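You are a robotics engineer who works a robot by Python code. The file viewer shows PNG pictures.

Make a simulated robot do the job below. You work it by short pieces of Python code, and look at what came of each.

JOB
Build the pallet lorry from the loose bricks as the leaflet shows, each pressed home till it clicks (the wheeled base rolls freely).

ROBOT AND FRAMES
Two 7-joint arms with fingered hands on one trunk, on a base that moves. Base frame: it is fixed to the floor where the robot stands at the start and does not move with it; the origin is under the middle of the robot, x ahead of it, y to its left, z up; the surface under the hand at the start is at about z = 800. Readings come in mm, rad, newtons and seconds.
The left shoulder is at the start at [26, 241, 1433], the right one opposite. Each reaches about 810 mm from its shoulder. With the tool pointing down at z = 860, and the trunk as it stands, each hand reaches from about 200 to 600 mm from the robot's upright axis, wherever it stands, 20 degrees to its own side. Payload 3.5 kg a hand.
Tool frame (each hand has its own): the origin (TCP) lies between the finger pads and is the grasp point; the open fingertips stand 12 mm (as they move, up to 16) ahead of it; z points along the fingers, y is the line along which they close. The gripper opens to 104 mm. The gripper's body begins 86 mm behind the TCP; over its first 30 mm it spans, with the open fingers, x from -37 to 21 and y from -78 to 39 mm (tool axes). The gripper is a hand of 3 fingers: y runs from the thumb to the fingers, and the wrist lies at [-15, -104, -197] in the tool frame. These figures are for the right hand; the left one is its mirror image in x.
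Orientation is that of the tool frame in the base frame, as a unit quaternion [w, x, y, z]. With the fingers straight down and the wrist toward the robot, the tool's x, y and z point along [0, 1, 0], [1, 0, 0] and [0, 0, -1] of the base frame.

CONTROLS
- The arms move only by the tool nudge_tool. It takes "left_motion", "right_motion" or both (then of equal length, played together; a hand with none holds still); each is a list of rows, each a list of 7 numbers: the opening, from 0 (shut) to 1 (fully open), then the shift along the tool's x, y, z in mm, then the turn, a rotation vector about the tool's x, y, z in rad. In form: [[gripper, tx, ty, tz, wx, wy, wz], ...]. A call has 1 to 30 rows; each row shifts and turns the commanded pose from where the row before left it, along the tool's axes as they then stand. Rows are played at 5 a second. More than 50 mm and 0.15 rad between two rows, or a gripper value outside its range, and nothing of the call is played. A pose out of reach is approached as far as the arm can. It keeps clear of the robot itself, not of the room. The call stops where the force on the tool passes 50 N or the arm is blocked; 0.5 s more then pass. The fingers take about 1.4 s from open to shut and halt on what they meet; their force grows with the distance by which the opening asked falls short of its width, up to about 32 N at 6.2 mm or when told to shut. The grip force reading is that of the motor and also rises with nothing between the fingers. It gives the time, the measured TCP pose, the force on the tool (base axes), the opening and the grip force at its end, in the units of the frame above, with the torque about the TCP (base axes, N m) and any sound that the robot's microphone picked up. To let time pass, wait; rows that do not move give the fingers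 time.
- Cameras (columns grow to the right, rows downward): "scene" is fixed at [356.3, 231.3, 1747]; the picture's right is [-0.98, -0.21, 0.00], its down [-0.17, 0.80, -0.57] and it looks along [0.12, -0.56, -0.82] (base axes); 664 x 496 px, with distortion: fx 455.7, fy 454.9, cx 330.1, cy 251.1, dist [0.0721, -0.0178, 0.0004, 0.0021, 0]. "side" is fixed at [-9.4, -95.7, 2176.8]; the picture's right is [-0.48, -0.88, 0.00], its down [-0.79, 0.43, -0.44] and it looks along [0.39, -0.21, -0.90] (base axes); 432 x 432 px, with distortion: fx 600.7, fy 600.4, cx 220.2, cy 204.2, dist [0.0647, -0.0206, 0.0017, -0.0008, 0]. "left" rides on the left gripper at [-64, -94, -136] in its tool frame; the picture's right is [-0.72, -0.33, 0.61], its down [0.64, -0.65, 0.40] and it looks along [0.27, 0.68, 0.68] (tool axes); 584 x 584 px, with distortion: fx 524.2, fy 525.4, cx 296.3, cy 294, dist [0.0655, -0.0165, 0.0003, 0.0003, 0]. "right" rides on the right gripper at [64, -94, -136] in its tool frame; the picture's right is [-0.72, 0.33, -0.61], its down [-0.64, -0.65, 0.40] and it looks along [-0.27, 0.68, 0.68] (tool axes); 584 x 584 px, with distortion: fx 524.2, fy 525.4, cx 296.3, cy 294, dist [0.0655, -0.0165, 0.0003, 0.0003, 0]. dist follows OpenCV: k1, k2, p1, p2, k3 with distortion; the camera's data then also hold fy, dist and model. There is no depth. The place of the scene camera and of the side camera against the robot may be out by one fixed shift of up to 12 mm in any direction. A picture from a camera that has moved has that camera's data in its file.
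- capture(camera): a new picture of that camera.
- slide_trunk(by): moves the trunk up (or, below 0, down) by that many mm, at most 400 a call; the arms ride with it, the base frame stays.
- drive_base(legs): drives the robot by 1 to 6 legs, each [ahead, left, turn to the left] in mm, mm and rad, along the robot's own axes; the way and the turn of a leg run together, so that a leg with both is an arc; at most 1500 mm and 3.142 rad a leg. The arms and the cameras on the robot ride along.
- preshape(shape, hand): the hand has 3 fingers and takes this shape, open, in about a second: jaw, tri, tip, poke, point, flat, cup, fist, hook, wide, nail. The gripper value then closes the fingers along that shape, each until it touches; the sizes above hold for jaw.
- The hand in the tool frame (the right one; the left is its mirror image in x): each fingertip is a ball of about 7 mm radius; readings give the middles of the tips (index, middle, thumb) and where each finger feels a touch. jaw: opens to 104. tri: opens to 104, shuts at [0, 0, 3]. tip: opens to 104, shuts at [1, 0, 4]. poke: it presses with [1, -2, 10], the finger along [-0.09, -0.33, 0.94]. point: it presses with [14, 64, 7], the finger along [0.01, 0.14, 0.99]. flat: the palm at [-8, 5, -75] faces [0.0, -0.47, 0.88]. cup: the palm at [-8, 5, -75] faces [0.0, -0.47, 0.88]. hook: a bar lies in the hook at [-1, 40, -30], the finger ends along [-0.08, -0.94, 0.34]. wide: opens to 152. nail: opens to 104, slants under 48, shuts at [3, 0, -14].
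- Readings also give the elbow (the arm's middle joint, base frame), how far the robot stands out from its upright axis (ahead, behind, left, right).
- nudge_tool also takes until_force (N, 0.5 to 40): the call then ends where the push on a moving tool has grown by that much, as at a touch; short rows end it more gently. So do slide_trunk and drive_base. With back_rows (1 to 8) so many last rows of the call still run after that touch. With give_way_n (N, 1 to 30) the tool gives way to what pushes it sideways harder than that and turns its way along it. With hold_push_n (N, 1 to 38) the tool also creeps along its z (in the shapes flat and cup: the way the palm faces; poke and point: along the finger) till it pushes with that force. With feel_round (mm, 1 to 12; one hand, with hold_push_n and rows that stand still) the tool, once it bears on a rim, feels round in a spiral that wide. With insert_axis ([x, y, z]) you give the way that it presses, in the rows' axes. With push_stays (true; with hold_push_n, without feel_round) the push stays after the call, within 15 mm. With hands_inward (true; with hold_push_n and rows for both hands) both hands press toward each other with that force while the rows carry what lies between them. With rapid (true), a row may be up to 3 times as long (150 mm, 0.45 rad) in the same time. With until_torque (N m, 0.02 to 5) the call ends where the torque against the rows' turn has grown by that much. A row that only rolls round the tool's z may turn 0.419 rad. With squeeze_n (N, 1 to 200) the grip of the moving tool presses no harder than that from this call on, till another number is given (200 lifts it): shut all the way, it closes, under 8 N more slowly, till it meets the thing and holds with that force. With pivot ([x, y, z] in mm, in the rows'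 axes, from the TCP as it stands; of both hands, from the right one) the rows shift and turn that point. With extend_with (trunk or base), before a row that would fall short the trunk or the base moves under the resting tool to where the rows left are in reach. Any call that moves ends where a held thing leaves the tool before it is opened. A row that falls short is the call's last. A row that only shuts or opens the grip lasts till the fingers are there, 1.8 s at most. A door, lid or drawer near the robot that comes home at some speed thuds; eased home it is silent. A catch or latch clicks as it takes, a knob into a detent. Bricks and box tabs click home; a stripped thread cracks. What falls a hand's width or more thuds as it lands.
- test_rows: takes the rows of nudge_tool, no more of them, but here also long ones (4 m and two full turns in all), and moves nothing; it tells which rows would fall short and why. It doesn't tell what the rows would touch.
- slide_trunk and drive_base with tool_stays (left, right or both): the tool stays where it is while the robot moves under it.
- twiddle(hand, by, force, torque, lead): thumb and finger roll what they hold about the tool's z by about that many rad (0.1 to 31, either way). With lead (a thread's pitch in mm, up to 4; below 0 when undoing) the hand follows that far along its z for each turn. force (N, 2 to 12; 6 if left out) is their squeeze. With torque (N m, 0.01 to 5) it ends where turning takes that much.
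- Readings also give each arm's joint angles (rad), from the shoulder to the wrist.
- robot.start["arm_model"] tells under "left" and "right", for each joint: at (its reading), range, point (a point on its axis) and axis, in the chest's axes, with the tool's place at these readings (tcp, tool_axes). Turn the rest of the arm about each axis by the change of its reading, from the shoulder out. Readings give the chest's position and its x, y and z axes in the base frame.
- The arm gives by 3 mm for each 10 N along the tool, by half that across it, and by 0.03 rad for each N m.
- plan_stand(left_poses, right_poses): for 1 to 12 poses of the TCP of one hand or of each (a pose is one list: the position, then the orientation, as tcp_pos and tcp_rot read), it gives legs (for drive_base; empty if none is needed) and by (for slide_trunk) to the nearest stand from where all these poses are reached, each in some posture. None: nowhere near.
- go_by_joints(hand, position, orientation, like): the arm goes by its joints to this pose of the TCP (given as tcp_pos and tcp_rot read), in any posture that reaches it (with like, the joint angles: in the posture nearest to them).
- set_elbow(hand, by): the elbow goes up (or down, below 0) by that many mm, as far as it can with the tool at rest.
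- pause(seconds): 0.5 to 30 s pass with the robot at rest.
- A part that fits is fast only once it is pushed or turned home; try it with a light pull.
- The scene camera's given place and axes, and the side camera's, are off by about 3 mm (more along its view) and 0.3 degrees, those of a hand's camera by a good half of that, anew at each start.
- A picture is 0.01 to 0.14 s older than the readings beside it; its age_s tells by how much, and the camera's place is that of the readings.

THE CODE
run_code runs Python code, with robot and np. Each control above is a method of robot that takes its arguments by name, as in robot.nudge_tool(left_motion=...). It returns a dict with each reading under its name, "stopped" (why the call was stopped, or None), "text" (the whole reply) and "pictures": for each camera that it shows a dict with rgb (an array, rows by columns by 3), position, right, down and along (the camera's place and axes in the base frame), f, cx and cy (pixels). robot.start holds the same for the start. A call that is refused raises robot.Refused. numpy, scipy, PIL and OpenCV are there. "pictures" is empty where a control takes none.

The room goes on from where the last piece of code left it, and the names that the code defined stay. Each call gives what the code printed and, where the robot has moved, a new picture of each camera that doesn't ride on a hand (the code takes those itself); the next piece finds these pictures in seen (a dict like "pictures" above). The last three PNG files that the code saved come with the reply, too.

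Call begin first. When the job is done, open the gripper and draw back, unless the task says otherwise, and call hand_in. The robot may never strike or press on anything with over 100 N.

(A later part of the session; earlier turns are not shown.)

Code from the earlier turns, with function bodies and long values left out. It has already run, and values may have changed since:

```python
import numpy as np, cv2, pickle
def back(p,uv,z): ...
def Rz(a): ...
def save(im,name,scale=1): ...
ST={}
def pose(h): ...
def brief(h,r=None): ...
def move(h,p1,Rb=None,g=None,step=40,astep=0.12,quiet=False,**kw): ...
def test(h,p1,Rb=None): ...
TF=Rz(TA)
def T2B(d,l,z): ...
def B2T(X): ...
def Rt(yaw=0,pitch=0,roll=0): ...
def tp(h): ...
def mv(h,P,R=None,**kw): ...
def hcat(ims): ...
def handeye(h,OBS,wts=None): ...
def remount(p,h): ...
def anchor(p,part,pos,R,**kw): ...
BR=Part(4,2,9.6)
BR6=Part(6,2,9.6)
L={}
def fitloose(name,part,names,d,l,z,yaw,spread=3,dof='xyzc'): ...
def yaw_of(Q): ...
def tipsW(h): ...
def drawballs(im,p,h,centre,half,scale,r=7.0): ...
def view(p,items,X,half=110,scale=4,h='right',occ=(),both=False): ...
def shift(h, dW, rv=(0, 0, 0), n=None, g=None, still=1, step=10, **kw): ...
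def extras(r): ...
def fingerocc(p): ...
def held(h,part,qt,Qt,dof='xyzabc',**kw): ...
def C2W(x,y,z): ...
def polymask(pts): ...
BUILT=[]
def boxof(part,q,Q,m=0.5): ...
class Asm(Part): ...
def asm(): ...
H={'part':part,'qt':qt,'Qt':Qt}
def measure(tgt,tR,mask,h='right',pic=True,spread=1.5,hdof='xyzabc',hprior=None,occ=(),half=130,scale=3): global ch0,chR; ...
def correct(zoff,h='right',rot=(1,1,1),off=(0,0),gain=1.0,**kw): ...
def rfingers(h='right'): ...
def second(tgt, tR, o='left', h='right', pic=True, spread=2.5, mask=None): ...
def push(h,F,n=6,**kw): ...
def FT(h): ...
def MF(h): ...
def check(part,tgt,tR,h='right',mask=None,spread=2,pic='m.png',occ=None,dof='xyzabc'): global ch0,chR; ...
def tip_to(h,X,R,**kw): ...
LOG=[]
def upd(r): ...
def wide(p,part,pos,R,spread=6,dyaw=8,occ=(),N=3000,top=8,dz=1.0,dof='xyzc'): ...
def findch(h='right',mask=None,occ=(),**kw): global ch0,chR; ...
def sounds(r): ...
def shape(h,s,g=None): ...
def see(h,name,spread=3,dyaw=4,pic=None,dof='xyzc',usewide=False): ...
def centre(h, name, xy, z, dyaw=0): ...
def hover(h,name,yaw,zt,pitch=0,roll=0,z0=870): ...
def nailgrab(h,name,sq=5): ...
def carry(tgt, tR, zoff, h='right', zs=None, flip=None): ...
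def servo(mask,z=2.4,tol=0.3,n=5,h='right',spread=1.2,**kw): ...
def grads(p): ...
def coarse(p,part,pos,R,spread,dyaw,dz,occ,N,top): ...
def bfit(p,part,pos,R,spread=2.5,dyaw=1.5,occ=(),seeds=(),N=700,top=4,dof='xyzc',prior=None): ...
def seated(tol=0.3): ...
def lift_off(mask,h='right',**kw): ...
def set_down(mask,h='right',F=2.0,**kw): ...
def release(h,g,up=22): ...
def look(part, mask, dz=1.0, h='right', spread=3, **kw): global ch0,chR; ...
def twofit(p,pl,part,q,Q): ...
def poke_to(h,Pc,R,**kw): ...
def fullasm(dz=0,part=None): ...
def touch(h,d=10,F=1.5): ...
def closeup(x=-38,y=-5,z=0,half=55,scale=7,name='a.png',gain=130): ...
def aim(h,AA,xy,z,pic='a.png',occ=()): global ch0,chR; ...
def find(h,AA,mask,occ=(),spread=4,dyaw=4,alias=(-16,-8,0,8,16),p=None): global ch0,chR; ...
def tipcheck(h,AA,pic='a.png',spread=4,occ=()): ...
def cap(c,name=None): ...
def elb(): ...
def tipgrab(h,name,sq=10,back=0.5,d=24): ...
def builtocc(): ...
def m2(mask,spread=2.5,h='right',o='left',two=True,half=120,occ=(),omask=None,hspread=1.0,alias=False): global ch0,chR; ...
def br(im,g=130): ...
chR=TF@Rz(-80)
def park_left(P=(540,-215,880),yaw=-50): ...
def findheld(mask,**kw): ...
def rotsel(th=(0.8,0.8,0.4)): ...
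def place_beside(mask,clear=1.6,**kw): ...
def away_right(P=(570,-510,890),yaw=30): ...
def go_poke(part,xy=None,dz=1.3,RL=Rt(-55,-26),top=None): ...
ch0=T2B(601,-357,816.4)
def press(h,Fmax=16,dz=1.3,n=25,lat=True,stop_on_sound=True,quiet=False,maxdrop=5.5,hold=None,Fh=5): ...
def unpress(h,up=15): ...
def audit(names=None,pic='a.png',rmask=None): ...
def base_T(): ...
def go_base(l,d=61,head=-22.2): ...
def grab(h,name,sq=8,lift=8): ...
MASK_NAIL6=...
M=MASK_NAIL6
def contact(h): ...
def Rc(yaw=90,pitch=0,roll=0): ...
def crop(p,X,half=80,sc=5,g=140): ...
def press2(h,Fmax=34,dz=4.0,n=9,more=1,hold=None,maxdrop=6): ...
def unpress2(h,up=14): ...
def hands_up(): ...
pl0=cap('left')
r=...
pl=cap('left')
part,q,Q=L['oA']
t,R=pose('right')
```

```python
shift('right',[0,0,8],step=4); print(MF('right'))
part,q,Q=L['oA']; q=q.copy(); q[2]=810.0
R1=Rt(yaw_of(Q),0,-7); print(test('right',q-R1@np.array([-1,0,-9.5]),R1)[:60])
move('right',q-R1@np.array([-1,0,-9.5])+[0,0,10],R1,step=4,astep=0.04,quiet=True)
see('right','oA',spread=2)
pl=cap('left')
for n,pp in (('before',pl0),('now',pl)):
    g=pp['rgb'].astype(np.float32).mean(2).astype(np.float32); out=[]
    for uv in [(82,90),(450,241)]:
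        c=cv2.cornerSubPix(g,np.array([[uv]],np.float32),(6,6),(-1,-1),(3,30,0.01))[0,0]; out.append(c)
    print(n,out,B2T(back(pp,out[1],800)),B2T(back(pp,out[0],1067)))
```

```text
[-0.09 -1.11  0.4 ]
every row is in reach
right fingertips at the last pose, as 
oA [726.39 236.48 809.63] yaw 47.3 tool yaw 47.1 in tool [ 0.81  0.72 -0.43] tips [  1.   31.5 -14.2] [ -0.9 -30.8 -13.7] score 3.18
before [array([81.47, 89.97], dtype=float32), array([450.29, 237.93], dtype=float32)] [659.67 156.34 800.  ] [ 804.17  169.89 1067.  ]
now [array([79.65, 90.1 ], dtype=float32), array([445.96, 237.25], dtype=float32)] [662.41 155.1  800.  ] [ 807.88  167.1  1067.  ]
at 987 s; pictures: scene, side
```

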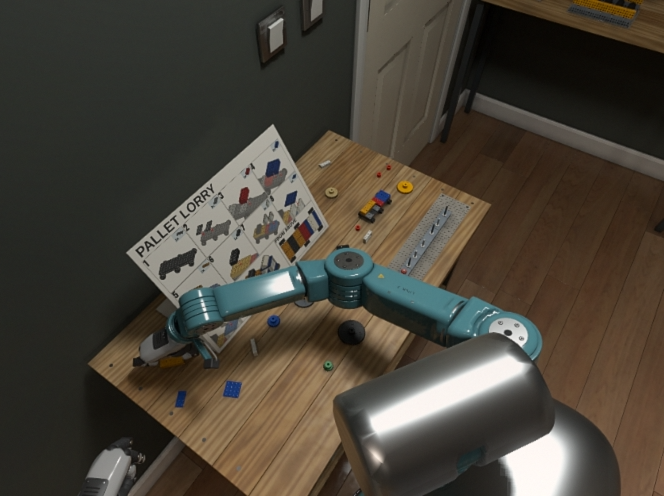

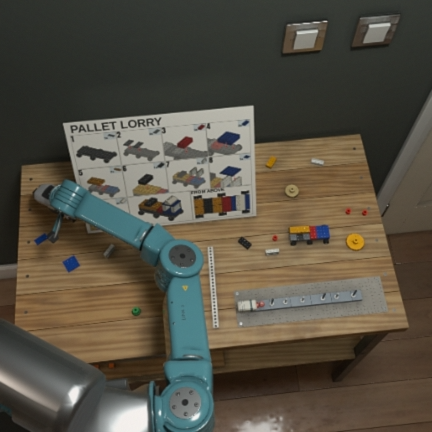

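```python
part,q,Q=L['oA']; t,R=pose('right'); q=q.copy()
d=q-R@np.array([-1,-0.3,-9.6])-t; print(d)
shift('right',[d[0],d[1],-2],n=2,still=1)
shift('right',[0,0,d[2]+2],n=5,still=3); print(tp('right'),MF('right'),ST.get('right_touch'),ST['right_wrist_torque'])
see('right','oA',spread=1.5)
if np.linalg.norm(MF('right'))<1.3: grab('right','oA',sq=5)
```

```text
[ 0.62  1.04 -9.33]
[726.38 237.57 799.3 ] [ 0.31 -0.14 -0.32] None [0.01, -0.02, 0.02]
oA [726.09 237.78 809.74] yaw 47.4 tool yaw 47.2 in tool [ -0.89  -0.07 -10.41] tips [  1.   31.5 -14.2] [ -0.9 -30.8 -13.7] score 3.14
right t 990.7 pos [763.  -54.2 800.4] F [0.7, -0.4, 1.4] T [0.01, -0.02, 0.01] w 42.2 gf 4.7 stop None
[[-1.5, 23.2, -9.6], None, [-2.0, -23.7, -8.3]] [[0.5, 27.7, -13.7], [-9.2, -3.8, -52.9], [1.4, -29.1, -14.8]] []
held in tool [-0.81  1.14 -9.55] world ypr [47.49 -0.17 -1.  ] tool ypr [47.24  0.02 -6.81]
right t 991.5 pos [761.9 -55.5 806.9] F [-0.1, -0.6, -0.2] T [0.0, 0.0, 0.03] w 42.2 gf 5.2 stop None
[[-2.5, 24.1, -7.8], None, [-2.7, -22.9, -7.4]] []
held in tool [-0.6   1.41 -8.87] world ypr [47.27  0.36 -9.72] tool ypr [47.23  0.11 -6.87]
at 992 s; pictures: scene, side, a.png, b.png
```

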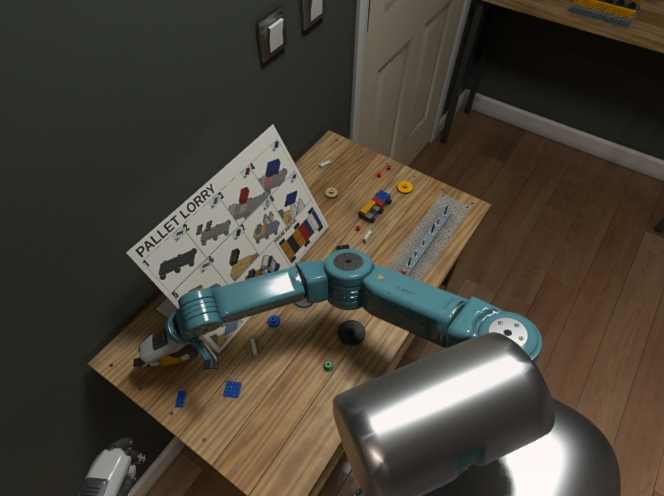

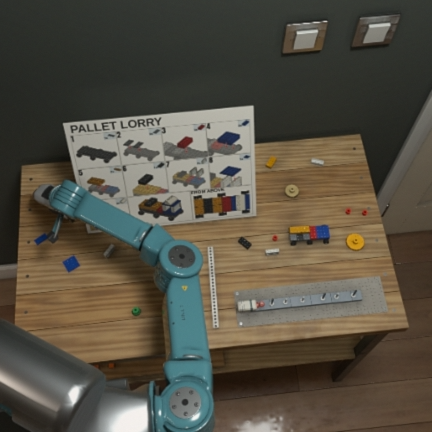

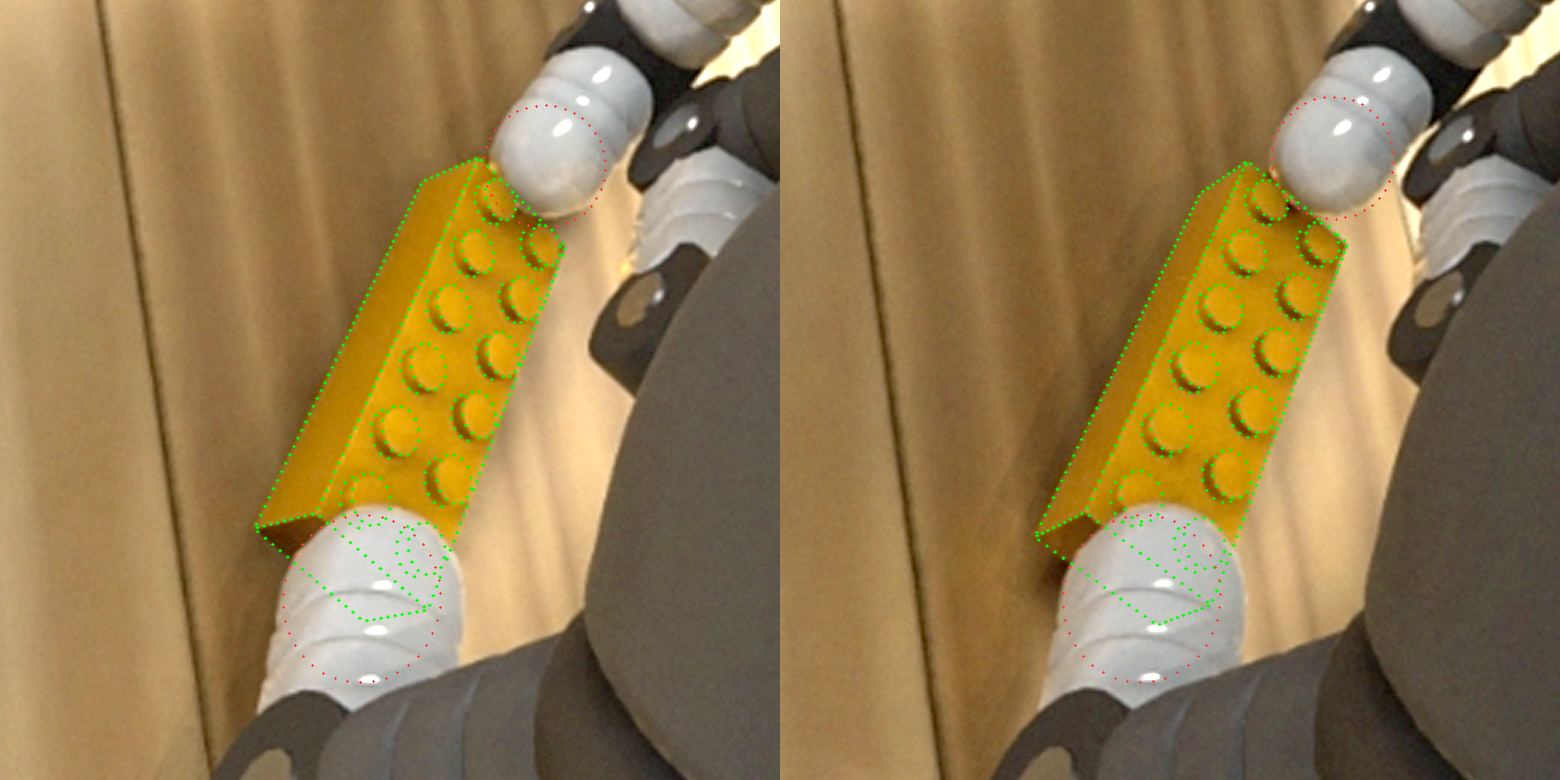

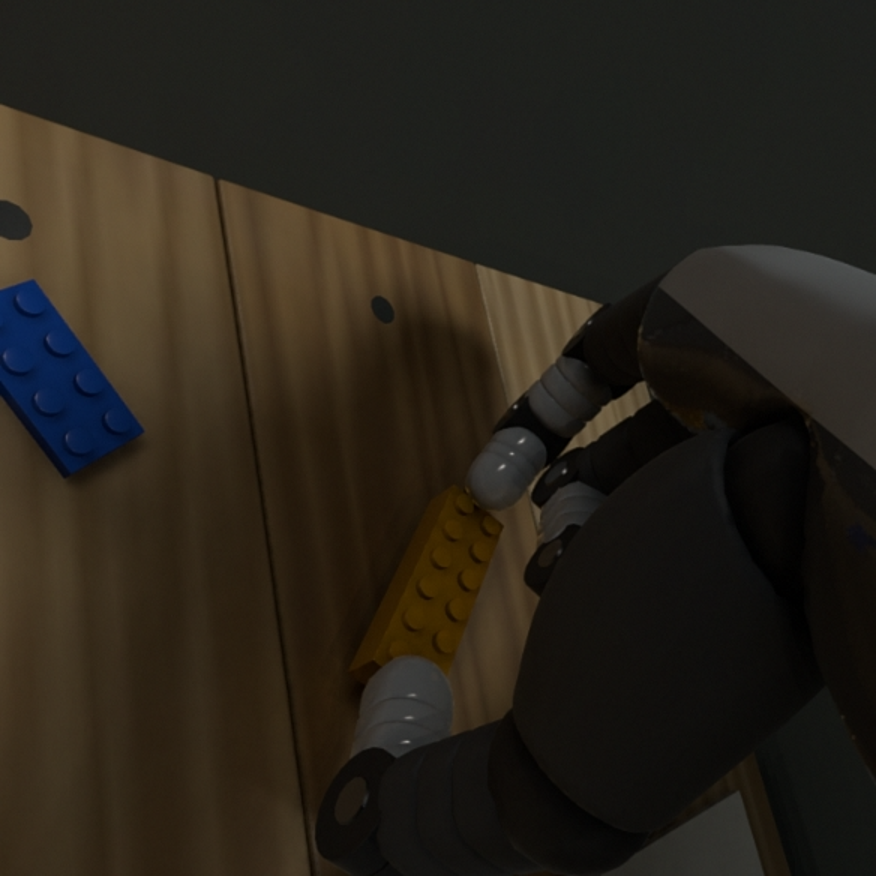

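```python
mv('right',(710,242,850),None,step=10,quiet=True); mv('right',(640,230,895),None,step=15,quiet=True)
mv('left',(520,420,980),Rt(-40,0),quiet=True)
mv('right',(520,60,895),Rt(55,0,0),step=25,quiet=True); brief('right'); elb()
go_base(-324); brief('right'); elb(); print(ST.get('right_touch'))
p,q,Q,qt,Qt=held('right',BR6,H['qt'],H['Qt'],verbose=False); H.update(qt=qt,Qt=Qt)
tgt=np.array([-24,-8,12.8]); tR=Rz(180)
carry(tgt+[-1,-1.5,0],tR,15,zs=880); elb()
mv('left',(540,-220,885),Rt(-50),quiet=True); H.pop('lrel',None)
findheld(MASK_NAIL6); m2(MASK_NAIL6,hspread=1.5)
```

```text
right t 998.4 pos [ 504.6 -141.1  894.1] F [-0.7, -0.9, 0.2] T [0.0, 0.0, -0.02] w 42.2 gf 5.2 stop None
elbows [ 303.62  707.14 1055.  ] [ 369.28 -280.03 1001.4 ]
base (array([  64.55, -323.6 ]), np.float64(-22.574537128154436)) None [] hands [ 525.12 -100.54  977.8 ] [ 522.67 -458.72  894.5 ]
right t 1001.7 pos [ 310.6 -622.2  894.5] F [0.3, 0.4, -0.6] T [0.01, 0.01, 0.04] w 42.2 gf 5.0 stop None
elbows [ 314.2   190.54 1056.6 ] [ 373.31 -797.79 1001.4 ]
[[-2.7, 24.2, -8.3], None, [-2.8, -22.9, -6.9]]
held in tool [-0.55  1.53 -8.3 ] world ypr [55.29 -0.12 -5.56] tool ypr [54.82 -0.32 -0.35]
hand ypr [86.98 -0.15  5.21]
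right t 1004.8 pos [ 409.5 -543.   835.3] F [0.7, 0.3, 0.6] T [0.02, -0.01, 0.04] w 42.2 gf 4.6 stop None
elbows [ 311.02  187.73 1055.5 ] [ 454.77 -671.87  960.3 ]
  find [(-16, 3.29), (-8, 2.77), (0, 3.8), (8, 3.05), (16, 2.92)]
chassis T [ 592.88 -371.53  816.71] ypr [-92.43   0.     0.  ]
ERR [-0.06 -0.57 15.44] rot [ 0.38 -0.82 -0.3 ] | in tool [-0.2   0.85 -9.16] | chassis [ 592.9  -371.52  816.66] -92.43 sc 4.8 3.9
ERR2 [ 0.17 -0.68 15.82] rot [ 0.3  -0.98 -0.37] off [-0.03  0.05  2.87] sc 3.4 4.5
at 1007 s; pictures: scene, side, m.png
```

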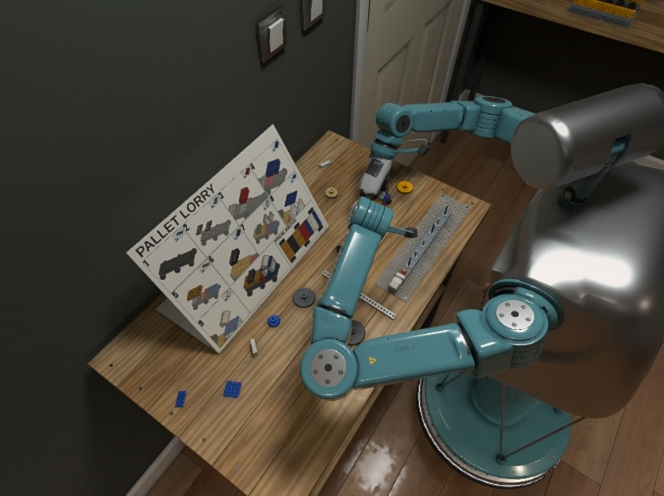

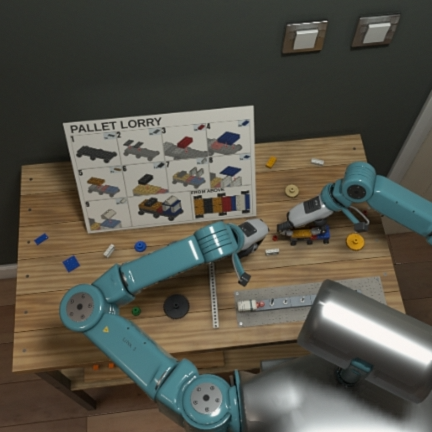

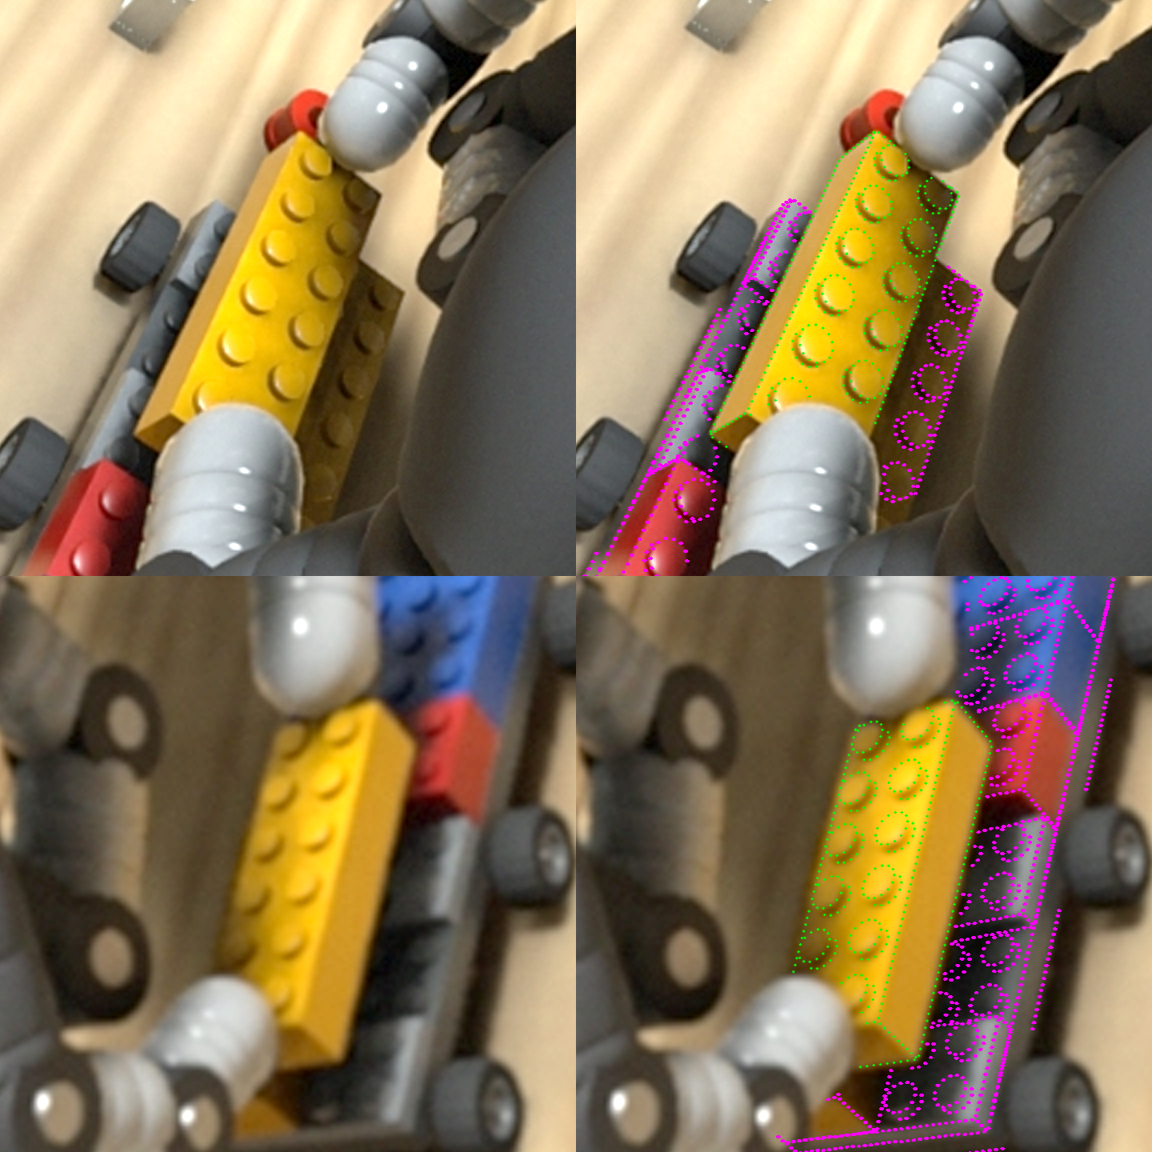

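```python
correct(12,off=(-1.3,-1.5),rot=rotsel((1.5,0.8,0.3))); m2(M)
correct(7.5,off=(-1.3,-1.5),rot=rotsel((1.5,0.8,0.4))); print(MF('right')); m2(M)
correct(3.6,off=(-1.2,-1.3),rot=rotsel((1.5,0.8,0.4))); print(MF('right')); m2(M)
correct(2.6,off=(-0.1,-0.1),rot=rotsel((1.5,0.8,0.4))); print(MF('right'),ST.get('right_touch')); m2(M)
```

```text
ERR [-1.51 -1.6  12.04] rot [ 0.59 -0.01  0.32] | in tool [-0.23  0.9  -9.08] | chassis [ 593.51 -370.94  817.38] -92.49 sc 4.8 3.7
ERR2 [-1.25 -1.72 12.44] rot [ 0.56 -0.22  0.24] off [-0.86 -0.12  1.81] sc 3.3 4.6
[-0.61 -0.36  0.4 ]
ERR [-2.01 -1.55  6.08] rot [0.71 0.1  0.29] | in tool [-0.3   0.98 -8.97] | chassis [ 593.19 -371.84  817.04] -92.46 sc 4.8 3.8
ERR2 [-1.33 -1.89  7.03] rot [ 0.57 -0.39  0.14] off [-0.17  0.78  2.34] sc 3.3 4.6
[0.09 0.58 1.2 ]
ERR [-2.25 -0.51  2.93] rot [0.82 0.14 0.29] | in tool [-0.34  1.06 -8.88] | chassis [ 593.32 -371.57  816.69] -92.42 sc 4.6 3.8
ERR2 [-1.49 -0.88  3.99] rot [ 0.77 -0.36  0.14] off [-0.35  0.67  3.08] sc 3.2 4.5
[-0.24  0.33  0.6 ] [[-3.4, 24.2, -7.6], None, [-3.5, -22.7, -6.7]]
ERR [-1.61 -0.04  1.91] rot [0.79 0.13 0.34] | in tool [-0.33  1.04 -8.9 ] | chassis [ 592.42 -372.31  816.73] -92.47 sc 4.5 3.7
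ERR2 [-0.88 -0.39  2.96] rot [ 0.86 -0.41  0.15] off [0.95 0.53 2.25] sc 3.0 4.2
at 1010 s; pictures: scene, side, m.png
```

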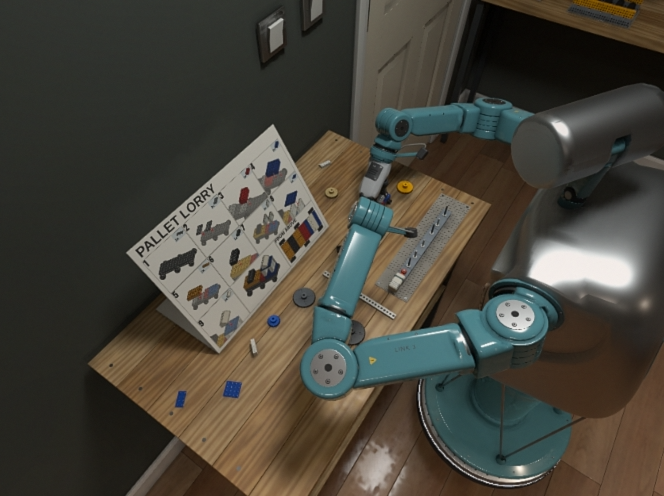

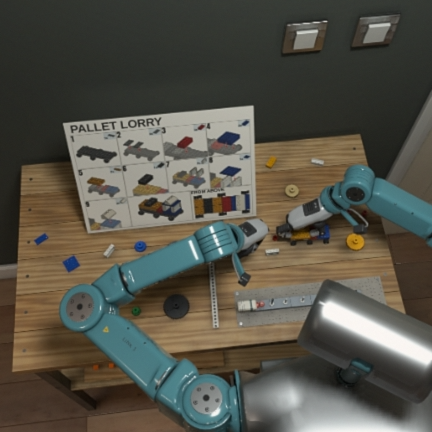

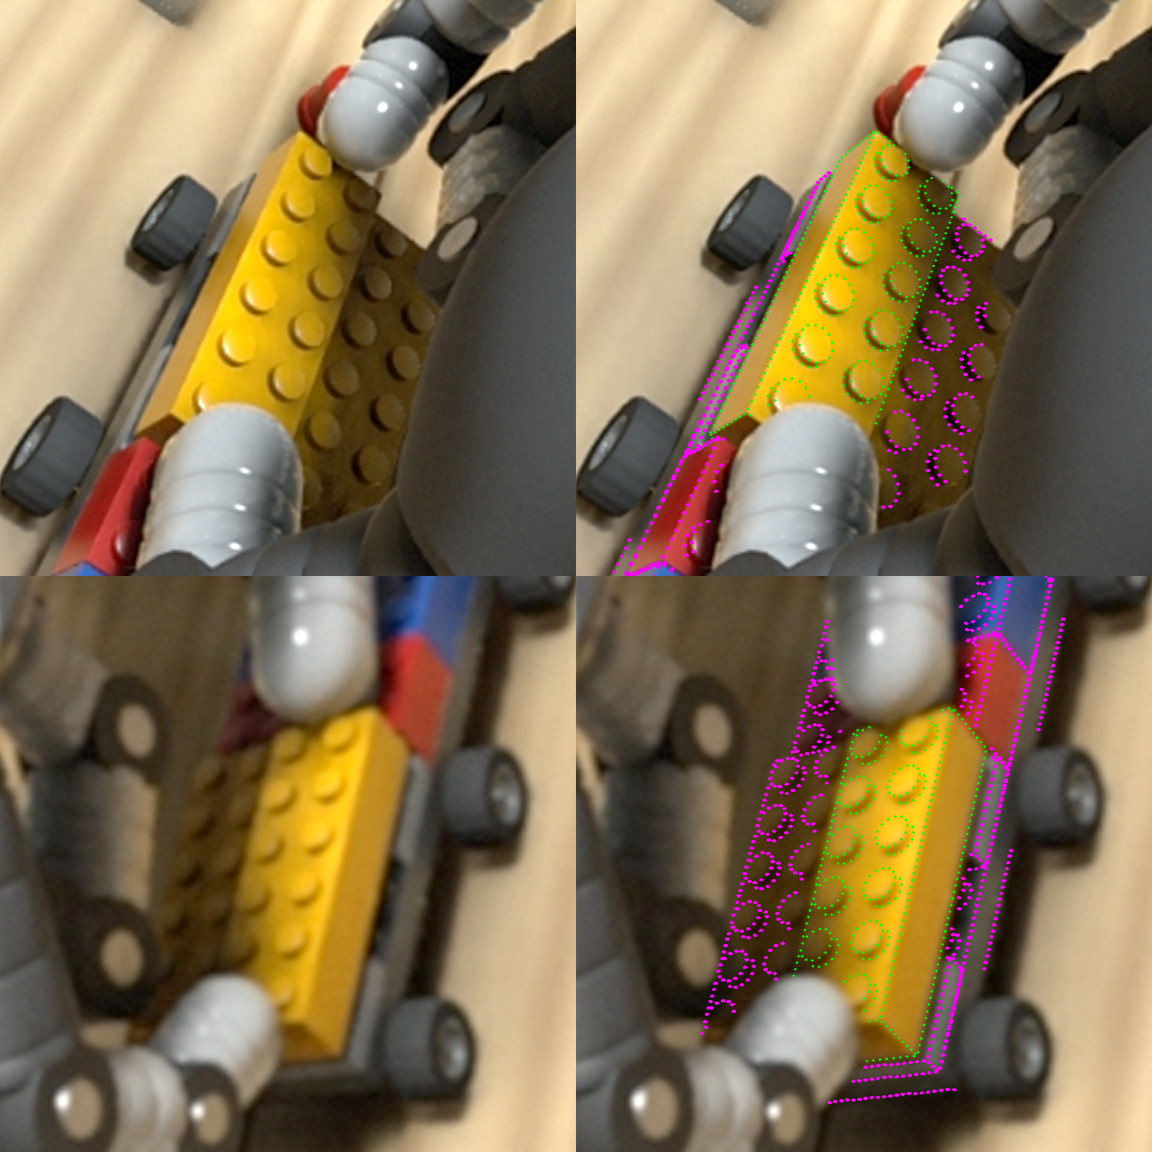

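```python
H['rv'][:]=0
correct(2.4,off=(0.4,0.3)); print(MF('right')); m2(M)
if H['e'][0]>-0.4 and H['e'][1]>-0.5:
    H['rv'][:]=0; H['e'][:2]=np.minimum(H['e'][:2],0)-0.1
    set_down(M,F=1.8); print('seated',seated(0.35),ST.get('right_touch'))
```

```text
[ 0.35 -0.07  0.4 ]
ERR [-1.12  0.47  0.44] rot [0.45 0.26 0.37] | in tool [-0.37  1.21 -8.67] | chassis [ 593.52 -371.94  816.57] -92.64 sc 4.7 3.9
ERR2 [-0.23  0.05  1.7 ] rot [ 0.64 -0.37  0.17] off [-0.42  0.22  3.01] sc 3.2 4.3
down [ 0.17 -0.26  2.54] []
ERR [-0.9   0.48  0.22] rot [0.03 0.33 0.09] | in tool [-0.39  1.22 -8.76] | chassis [ 593.67 -371.78  816.68] -92.47 sc 4.6 3.8
ERR2 [0.05 0.02 1.55] rot [ 0.24 -0.32 -0.1 ] off [-0.18  0.26  2.79] sc 3.1 4.2
seated True [[-3.1, 23.8, -7.8], None, [-2.2, -22.5, -7.4]]
at 1011 s; pictures: scene, side, m.png
```

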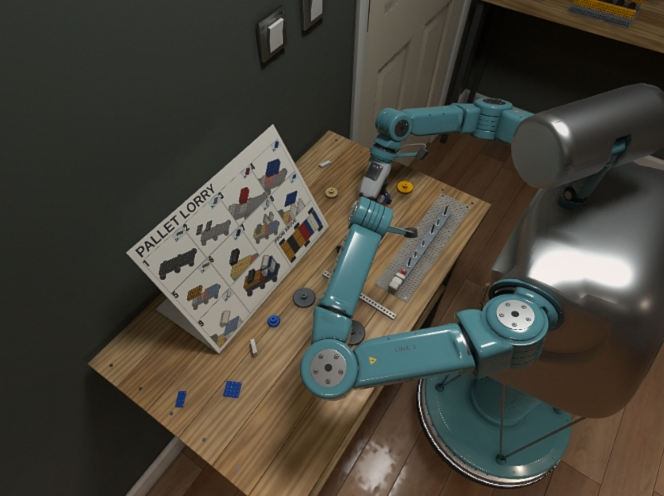

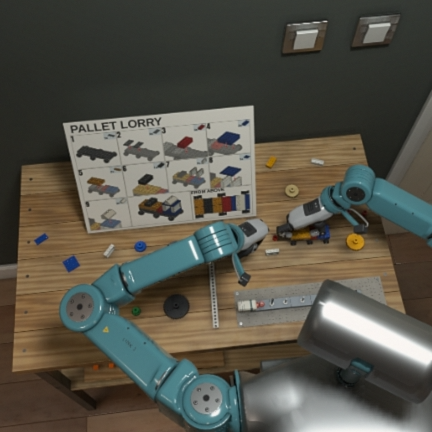

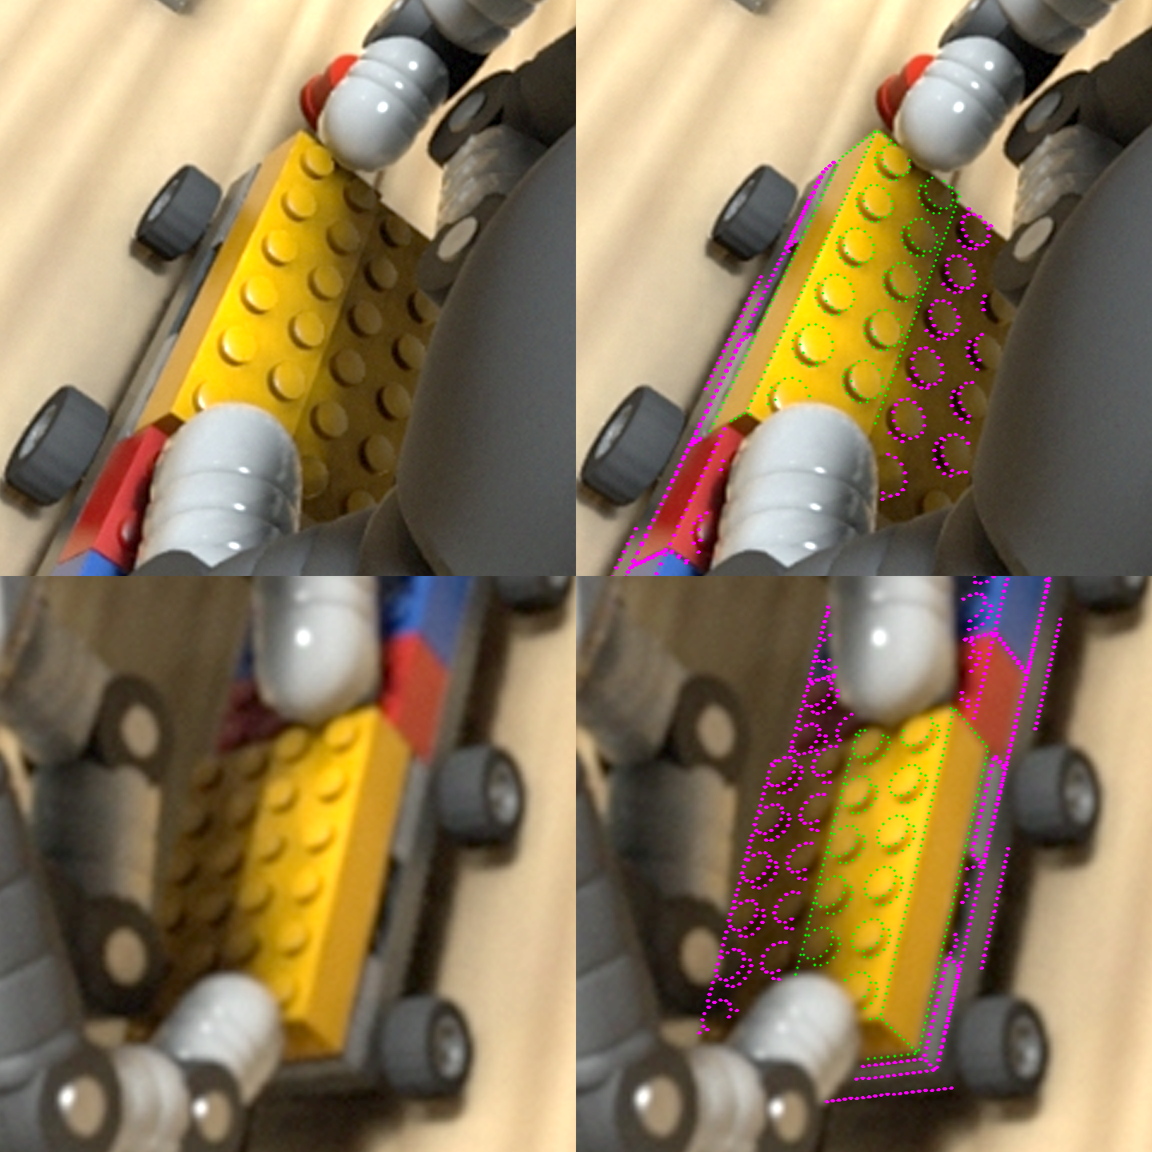

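```python
release('right',0.46,up=16)
look(BR6,MASK_NAIL6,dz=1.2); ok=seated(0.4); print('seated',ok)
def seek(h,AA,xy,top,R,tol=0.8,pic='b.png'):
    poke_to(h,(xy[0],xy[1],top+42),R,quiet=True); poke_to(h,(xy[0],xy[1],top+19),R,step=10,quiet=True); elb()
    tc,c,Cq=tipcheck(h,AA,pic=pic,spread=4)
    for i in range(4):
        tip=chR.T@(tipsW(h)[0]-ch0); e=np.array([xy[0],xy[1],top+12.0])-tip
        if i and np.abs(e[:2]).max()<tol*0.7: break
        shift(h,chR@e,n=3,still=2)
    touch(h); contact(h)
if ok:
    shift('right',[0,0,30],step=10); away_right((570,-520,890),50)
    seek('left',fullasm(1.3,BR6),(-26,-8.8),12.8+1.3,Rc(8,-31,-6))
```

```text
eased [-0.62  0.15  0.61]
[] [None, None, [-1.4, -26.9, -5.8]]
[]
ERR [-0.65  0.38  0.45] rot [-0.05  0.44  0.17] | in tool [-1.63 -0.05  6.9 ] | chassis [ 593.44 -373.44  817.73] -92.7 sc 4.9 3.8
ERR2 [0.01 0.06 1.52] rot [ 0.15 -0.2  -0.01] off [ 0.02 -0.37  1.99] sc 3.5 4.5
seated True
elbows [421.39  45.92 916.4 ] [ 345.61 -817.52 1004.  ]
  find [(-16, 3.16), (-8, 3.0), (0, 3.66), (8, 4.1), (16, 3.42)]
chassis T [ 593.75 -373.85  819.71] ypr [-93.04   0.     0.  ]
left tip in chassis [-25.54  -8.5   30.04] reading [-25.3   -9.44  30.46]
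touch left [ 587.56 -345.4   839.  ] [[-1.3, -2.1, 7.5], None, None] [] stopped
left tip [-25.36  -9.7   20.12] contact [-25.87  -9.5   15.24]
at 1027 s; pictures: scene, side, m.png, b.png
```

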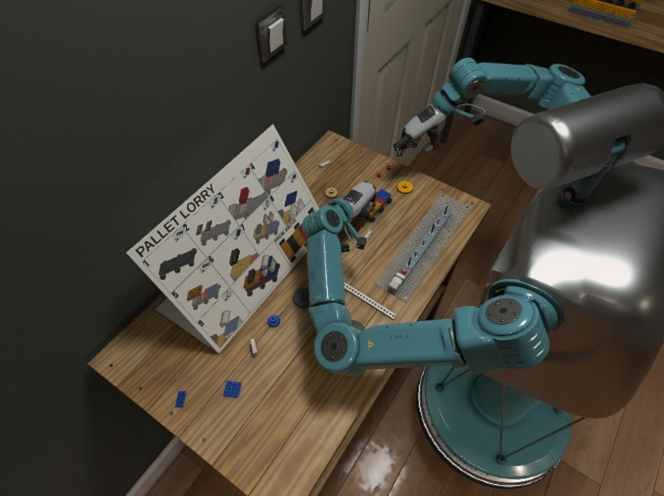

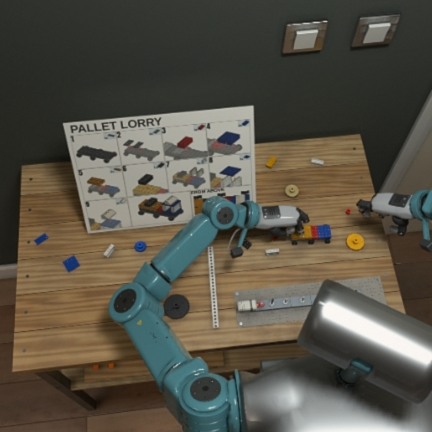

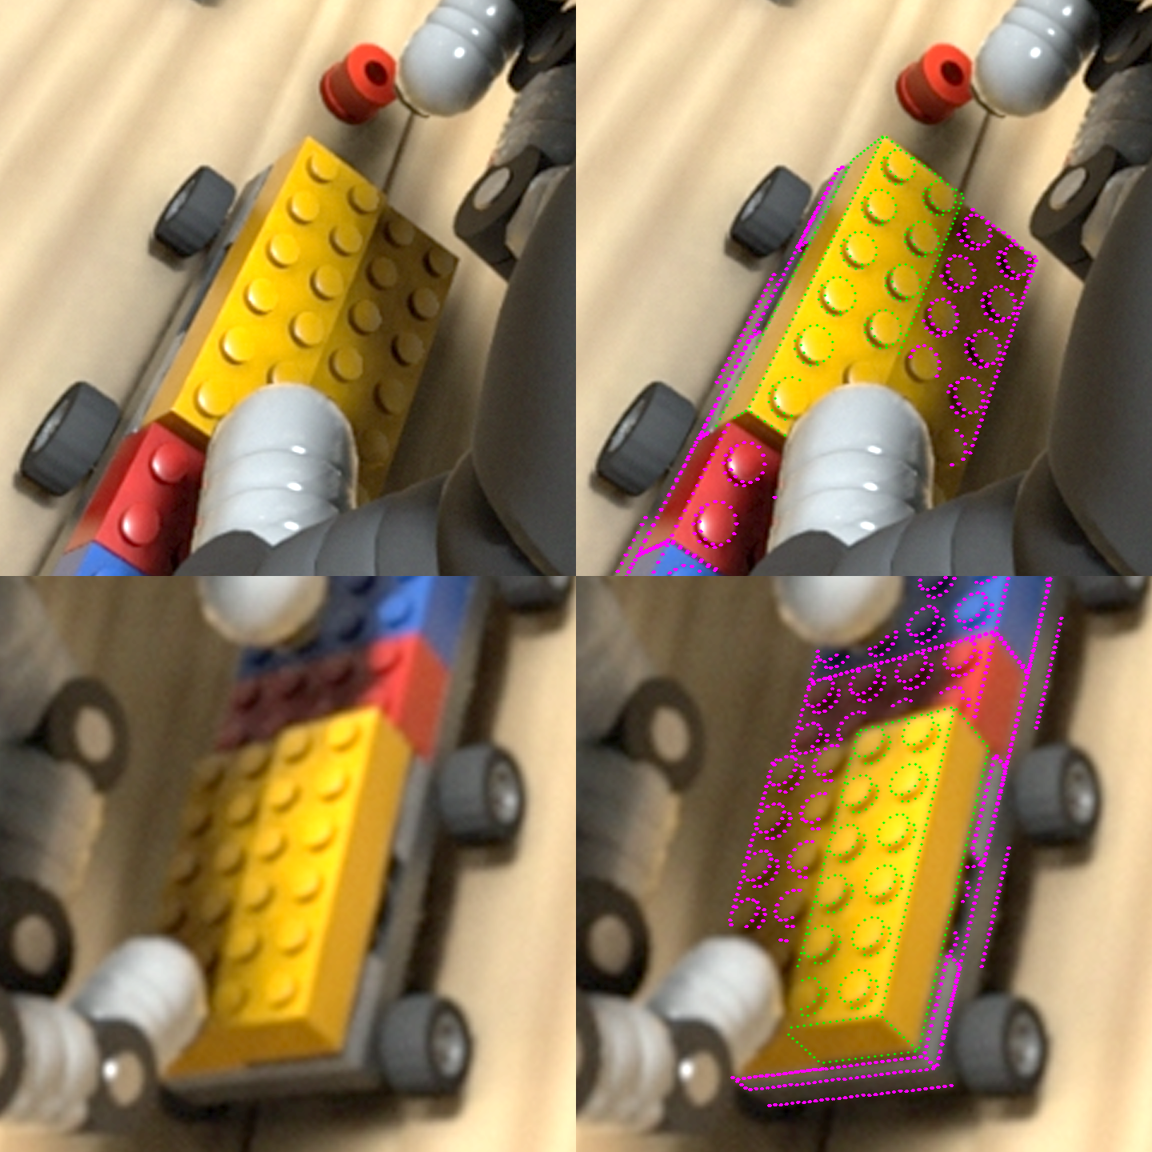

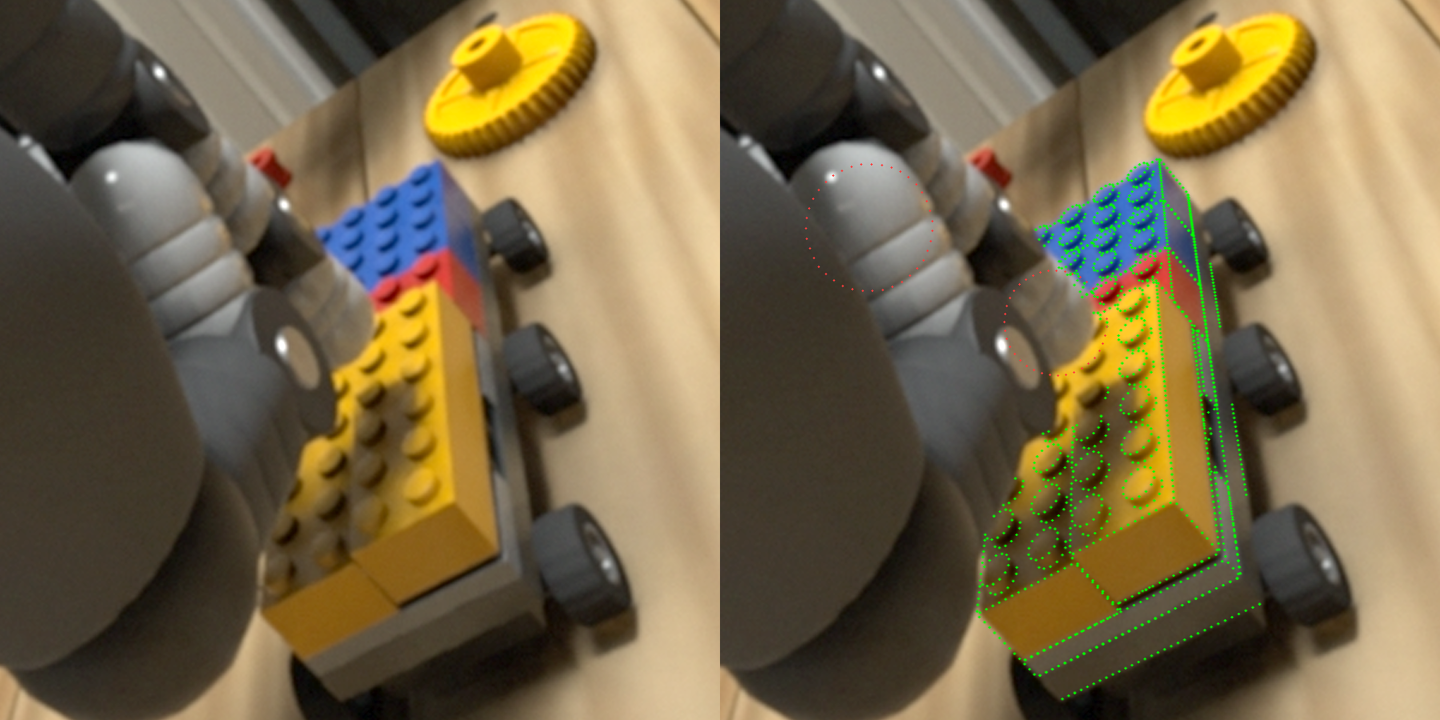

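```python
hd=press2('left',36,dz=5); unpress2('left',20); print(hd)
BUILT.append(('or2',BR6,tgt.copy(),tR.copy())); A=asm()
def view_both(z=45,lz=880):
    shape('right','poke')
    mv('left',(B2T(ch0)[0]-32,B2T(ch0)[1]+92,lz),Rt(-55,-25),quiet=True); poke_to('right',(65,-15,z),Rt(50,-25),quiet=True)
view_both(); audit()
```

```text
t 1027.8 F [-0.01 -0.47  6.73] tip [-25.49  -8.21  19.33] tool [-2.0, 0.8, 3.6] contact-tip [ 0.96  0.06 -4.69] []  
 t 1028.9 F [-0.17 -0.53 14.15] tip [-26.14  -7.53  19.54] tool [-2.0, 0.8, 3.6] contact-tip [ 2.69  0.79 -3.77] []  
 t 1030.5 F [-0.22 -3.59 20.53] tip [-22.52  -8.87  19.66] tool [-2.4, 3.4, 4.2] contact-tip [ 2.15  1.76 -4.02] []  
 t 1031.7 F [-0.01  1.32 26.45] tip [-26.4   -7.13  19.7 ] tool [-3.1, 0.1, 3.2] contact-tip [ 3.21  2.4  -3.94] []  
 t 1033.2 F [-0.11 -3.42 33.28] tip [-24.01  -8.87  16.46] tool [-2.1, 2.8, 4.2] contact-tip [ 3.03  3.38 -3.95] ['heard: click']  
 t 1034.4 F [ 0.28 -1.72 38.63] tip [-27.94  -8.11  17.77] tool [-2.3, 0.2, 3.0] contact-tip [ 5.17  3.74 -3.61] []  
off left [ 589.42 -345.72  856.7 ] [0.07 0.35 0.7 ] []
['heard: click']
  find [(-16, 4.71), (-8, 4.0), (0, 3.86), (8, 3.22), (16, 3.22)]
chassis T [ 594.04 -358.98  816.98] ypr [-92.55   0.     0.  ]
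grey1 [0.05 0.12 0.24] [ 1.83 -0.33 -0.14]
grey2 [0.01 0.02 0.05] [0.88 0.7  0.72]
red [-0.07  0.07 -0.  ] [ 0.06 -0.39  0.02]
blue1 [-0.06  0.03  0.01] [ 0.04 -0.24 -0.37]
blue2 [-0.01  0.07 -0.  ] [-0.09 -0.66  0.02]
or1 [ 0.05  0.11 -0.03] [-0.46 -0.06 -0.1 ]
or2 [ 0.01  0.04 -0.  ] [0.12 0.   0.05]
at 1042 s; pictures: scene, side, a.png
```

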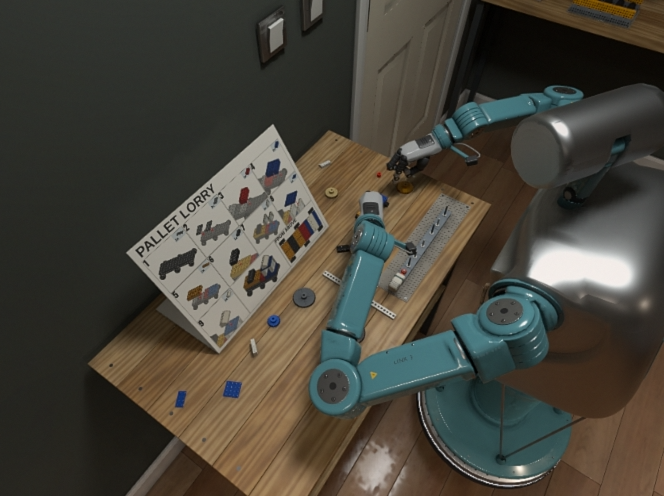

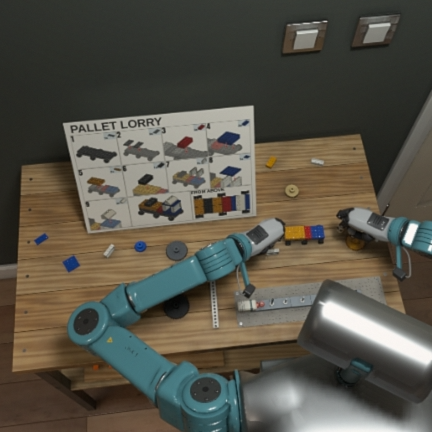

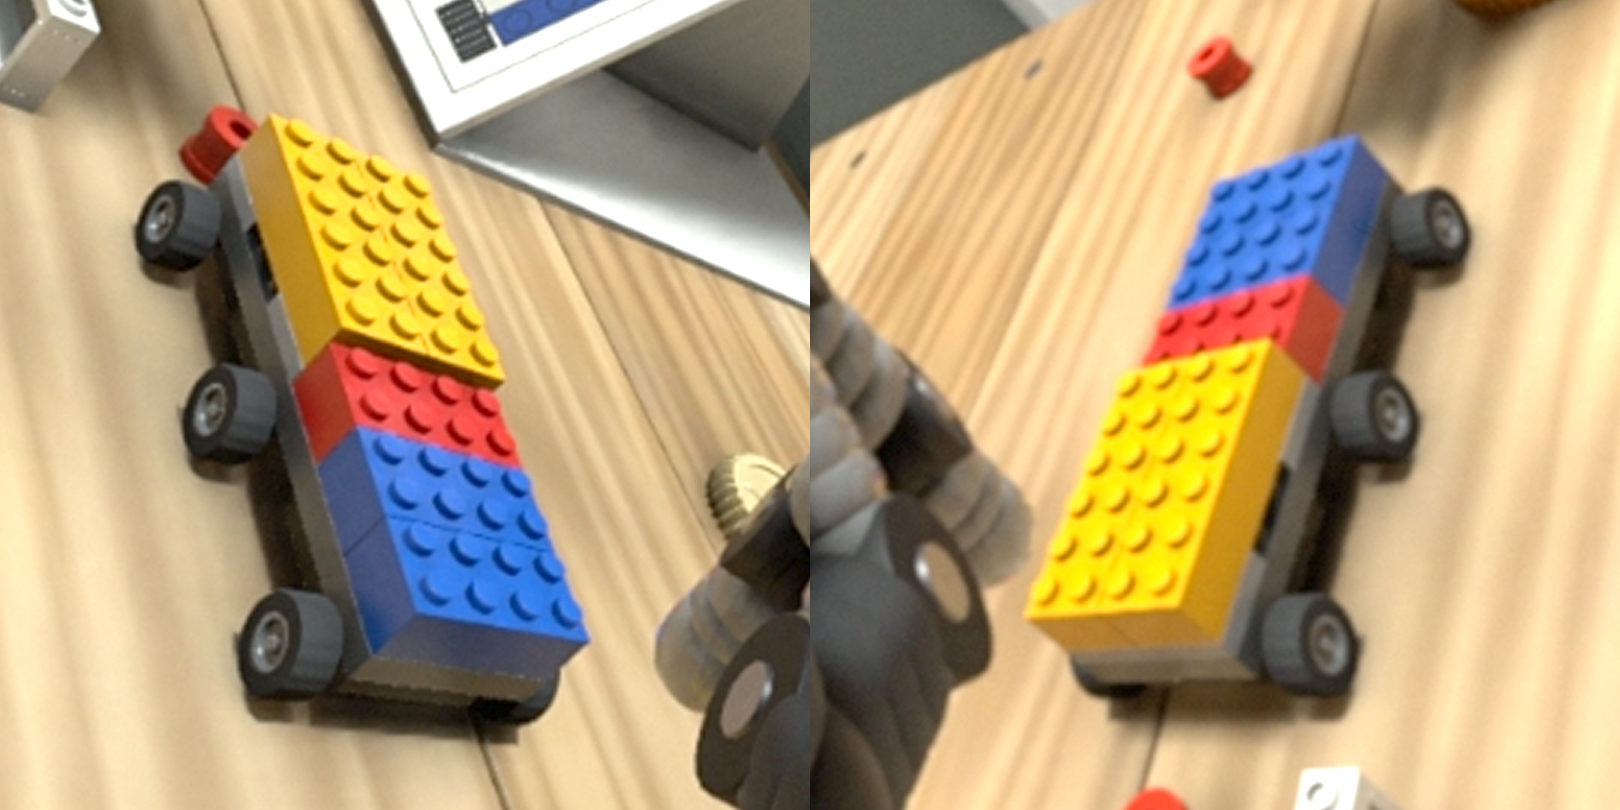

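```python
t=tp('left'); mv('left',(t[0]-10,t[1]+20,920),None,quiet=True); mv('left',(520,-20,950),Rt(-40,0),quiet=True)
t=tp('right'); mv('right',(t[0],t[1],890),None,quiet=True)
shape('right','tip',0.43)
L['black']=(BR,T2B(589,-216,809.4),TF@Rz(42))
mv('right',(580,-300,890),Rt(42),quiet=True)
p=cap('right'); pw=p
hover('right','black',42,850,z0=885); elb()
p=see('right','black',spread=7,dyaw=8,usewide=True,pic='a.png'); save(br(pw['rgb']),'b.png',1.5)
```

```text
right t 1052.3 pos [ 464.  -422.2  847.9] F [0.3, -0.2, -0.6] T [-0.02, 0.0, 0.0] w 44.8 gf 0.1 stop None
   err [ 0.28  0.34 -2.1 ] [ 0.13  0.19 -0.33]
elbows [ 237.77  214.   1051.6 ] [ 476.69 -563.35  974.4 ]
  wide [2.66 2.66 2.66 2.66 2.66 2.66 2.66 2.66]
black [ 591.14 -212.23  808.76] yaw 43.9 tool yaw 41.7 in tool [ 1.04  3.82 39.14] tips [-0.5 29.2  4.1] [  0.3 -29.6   3.6] score 2.66
at 1052 s; pictures: scene, side, a.png, b.png
```

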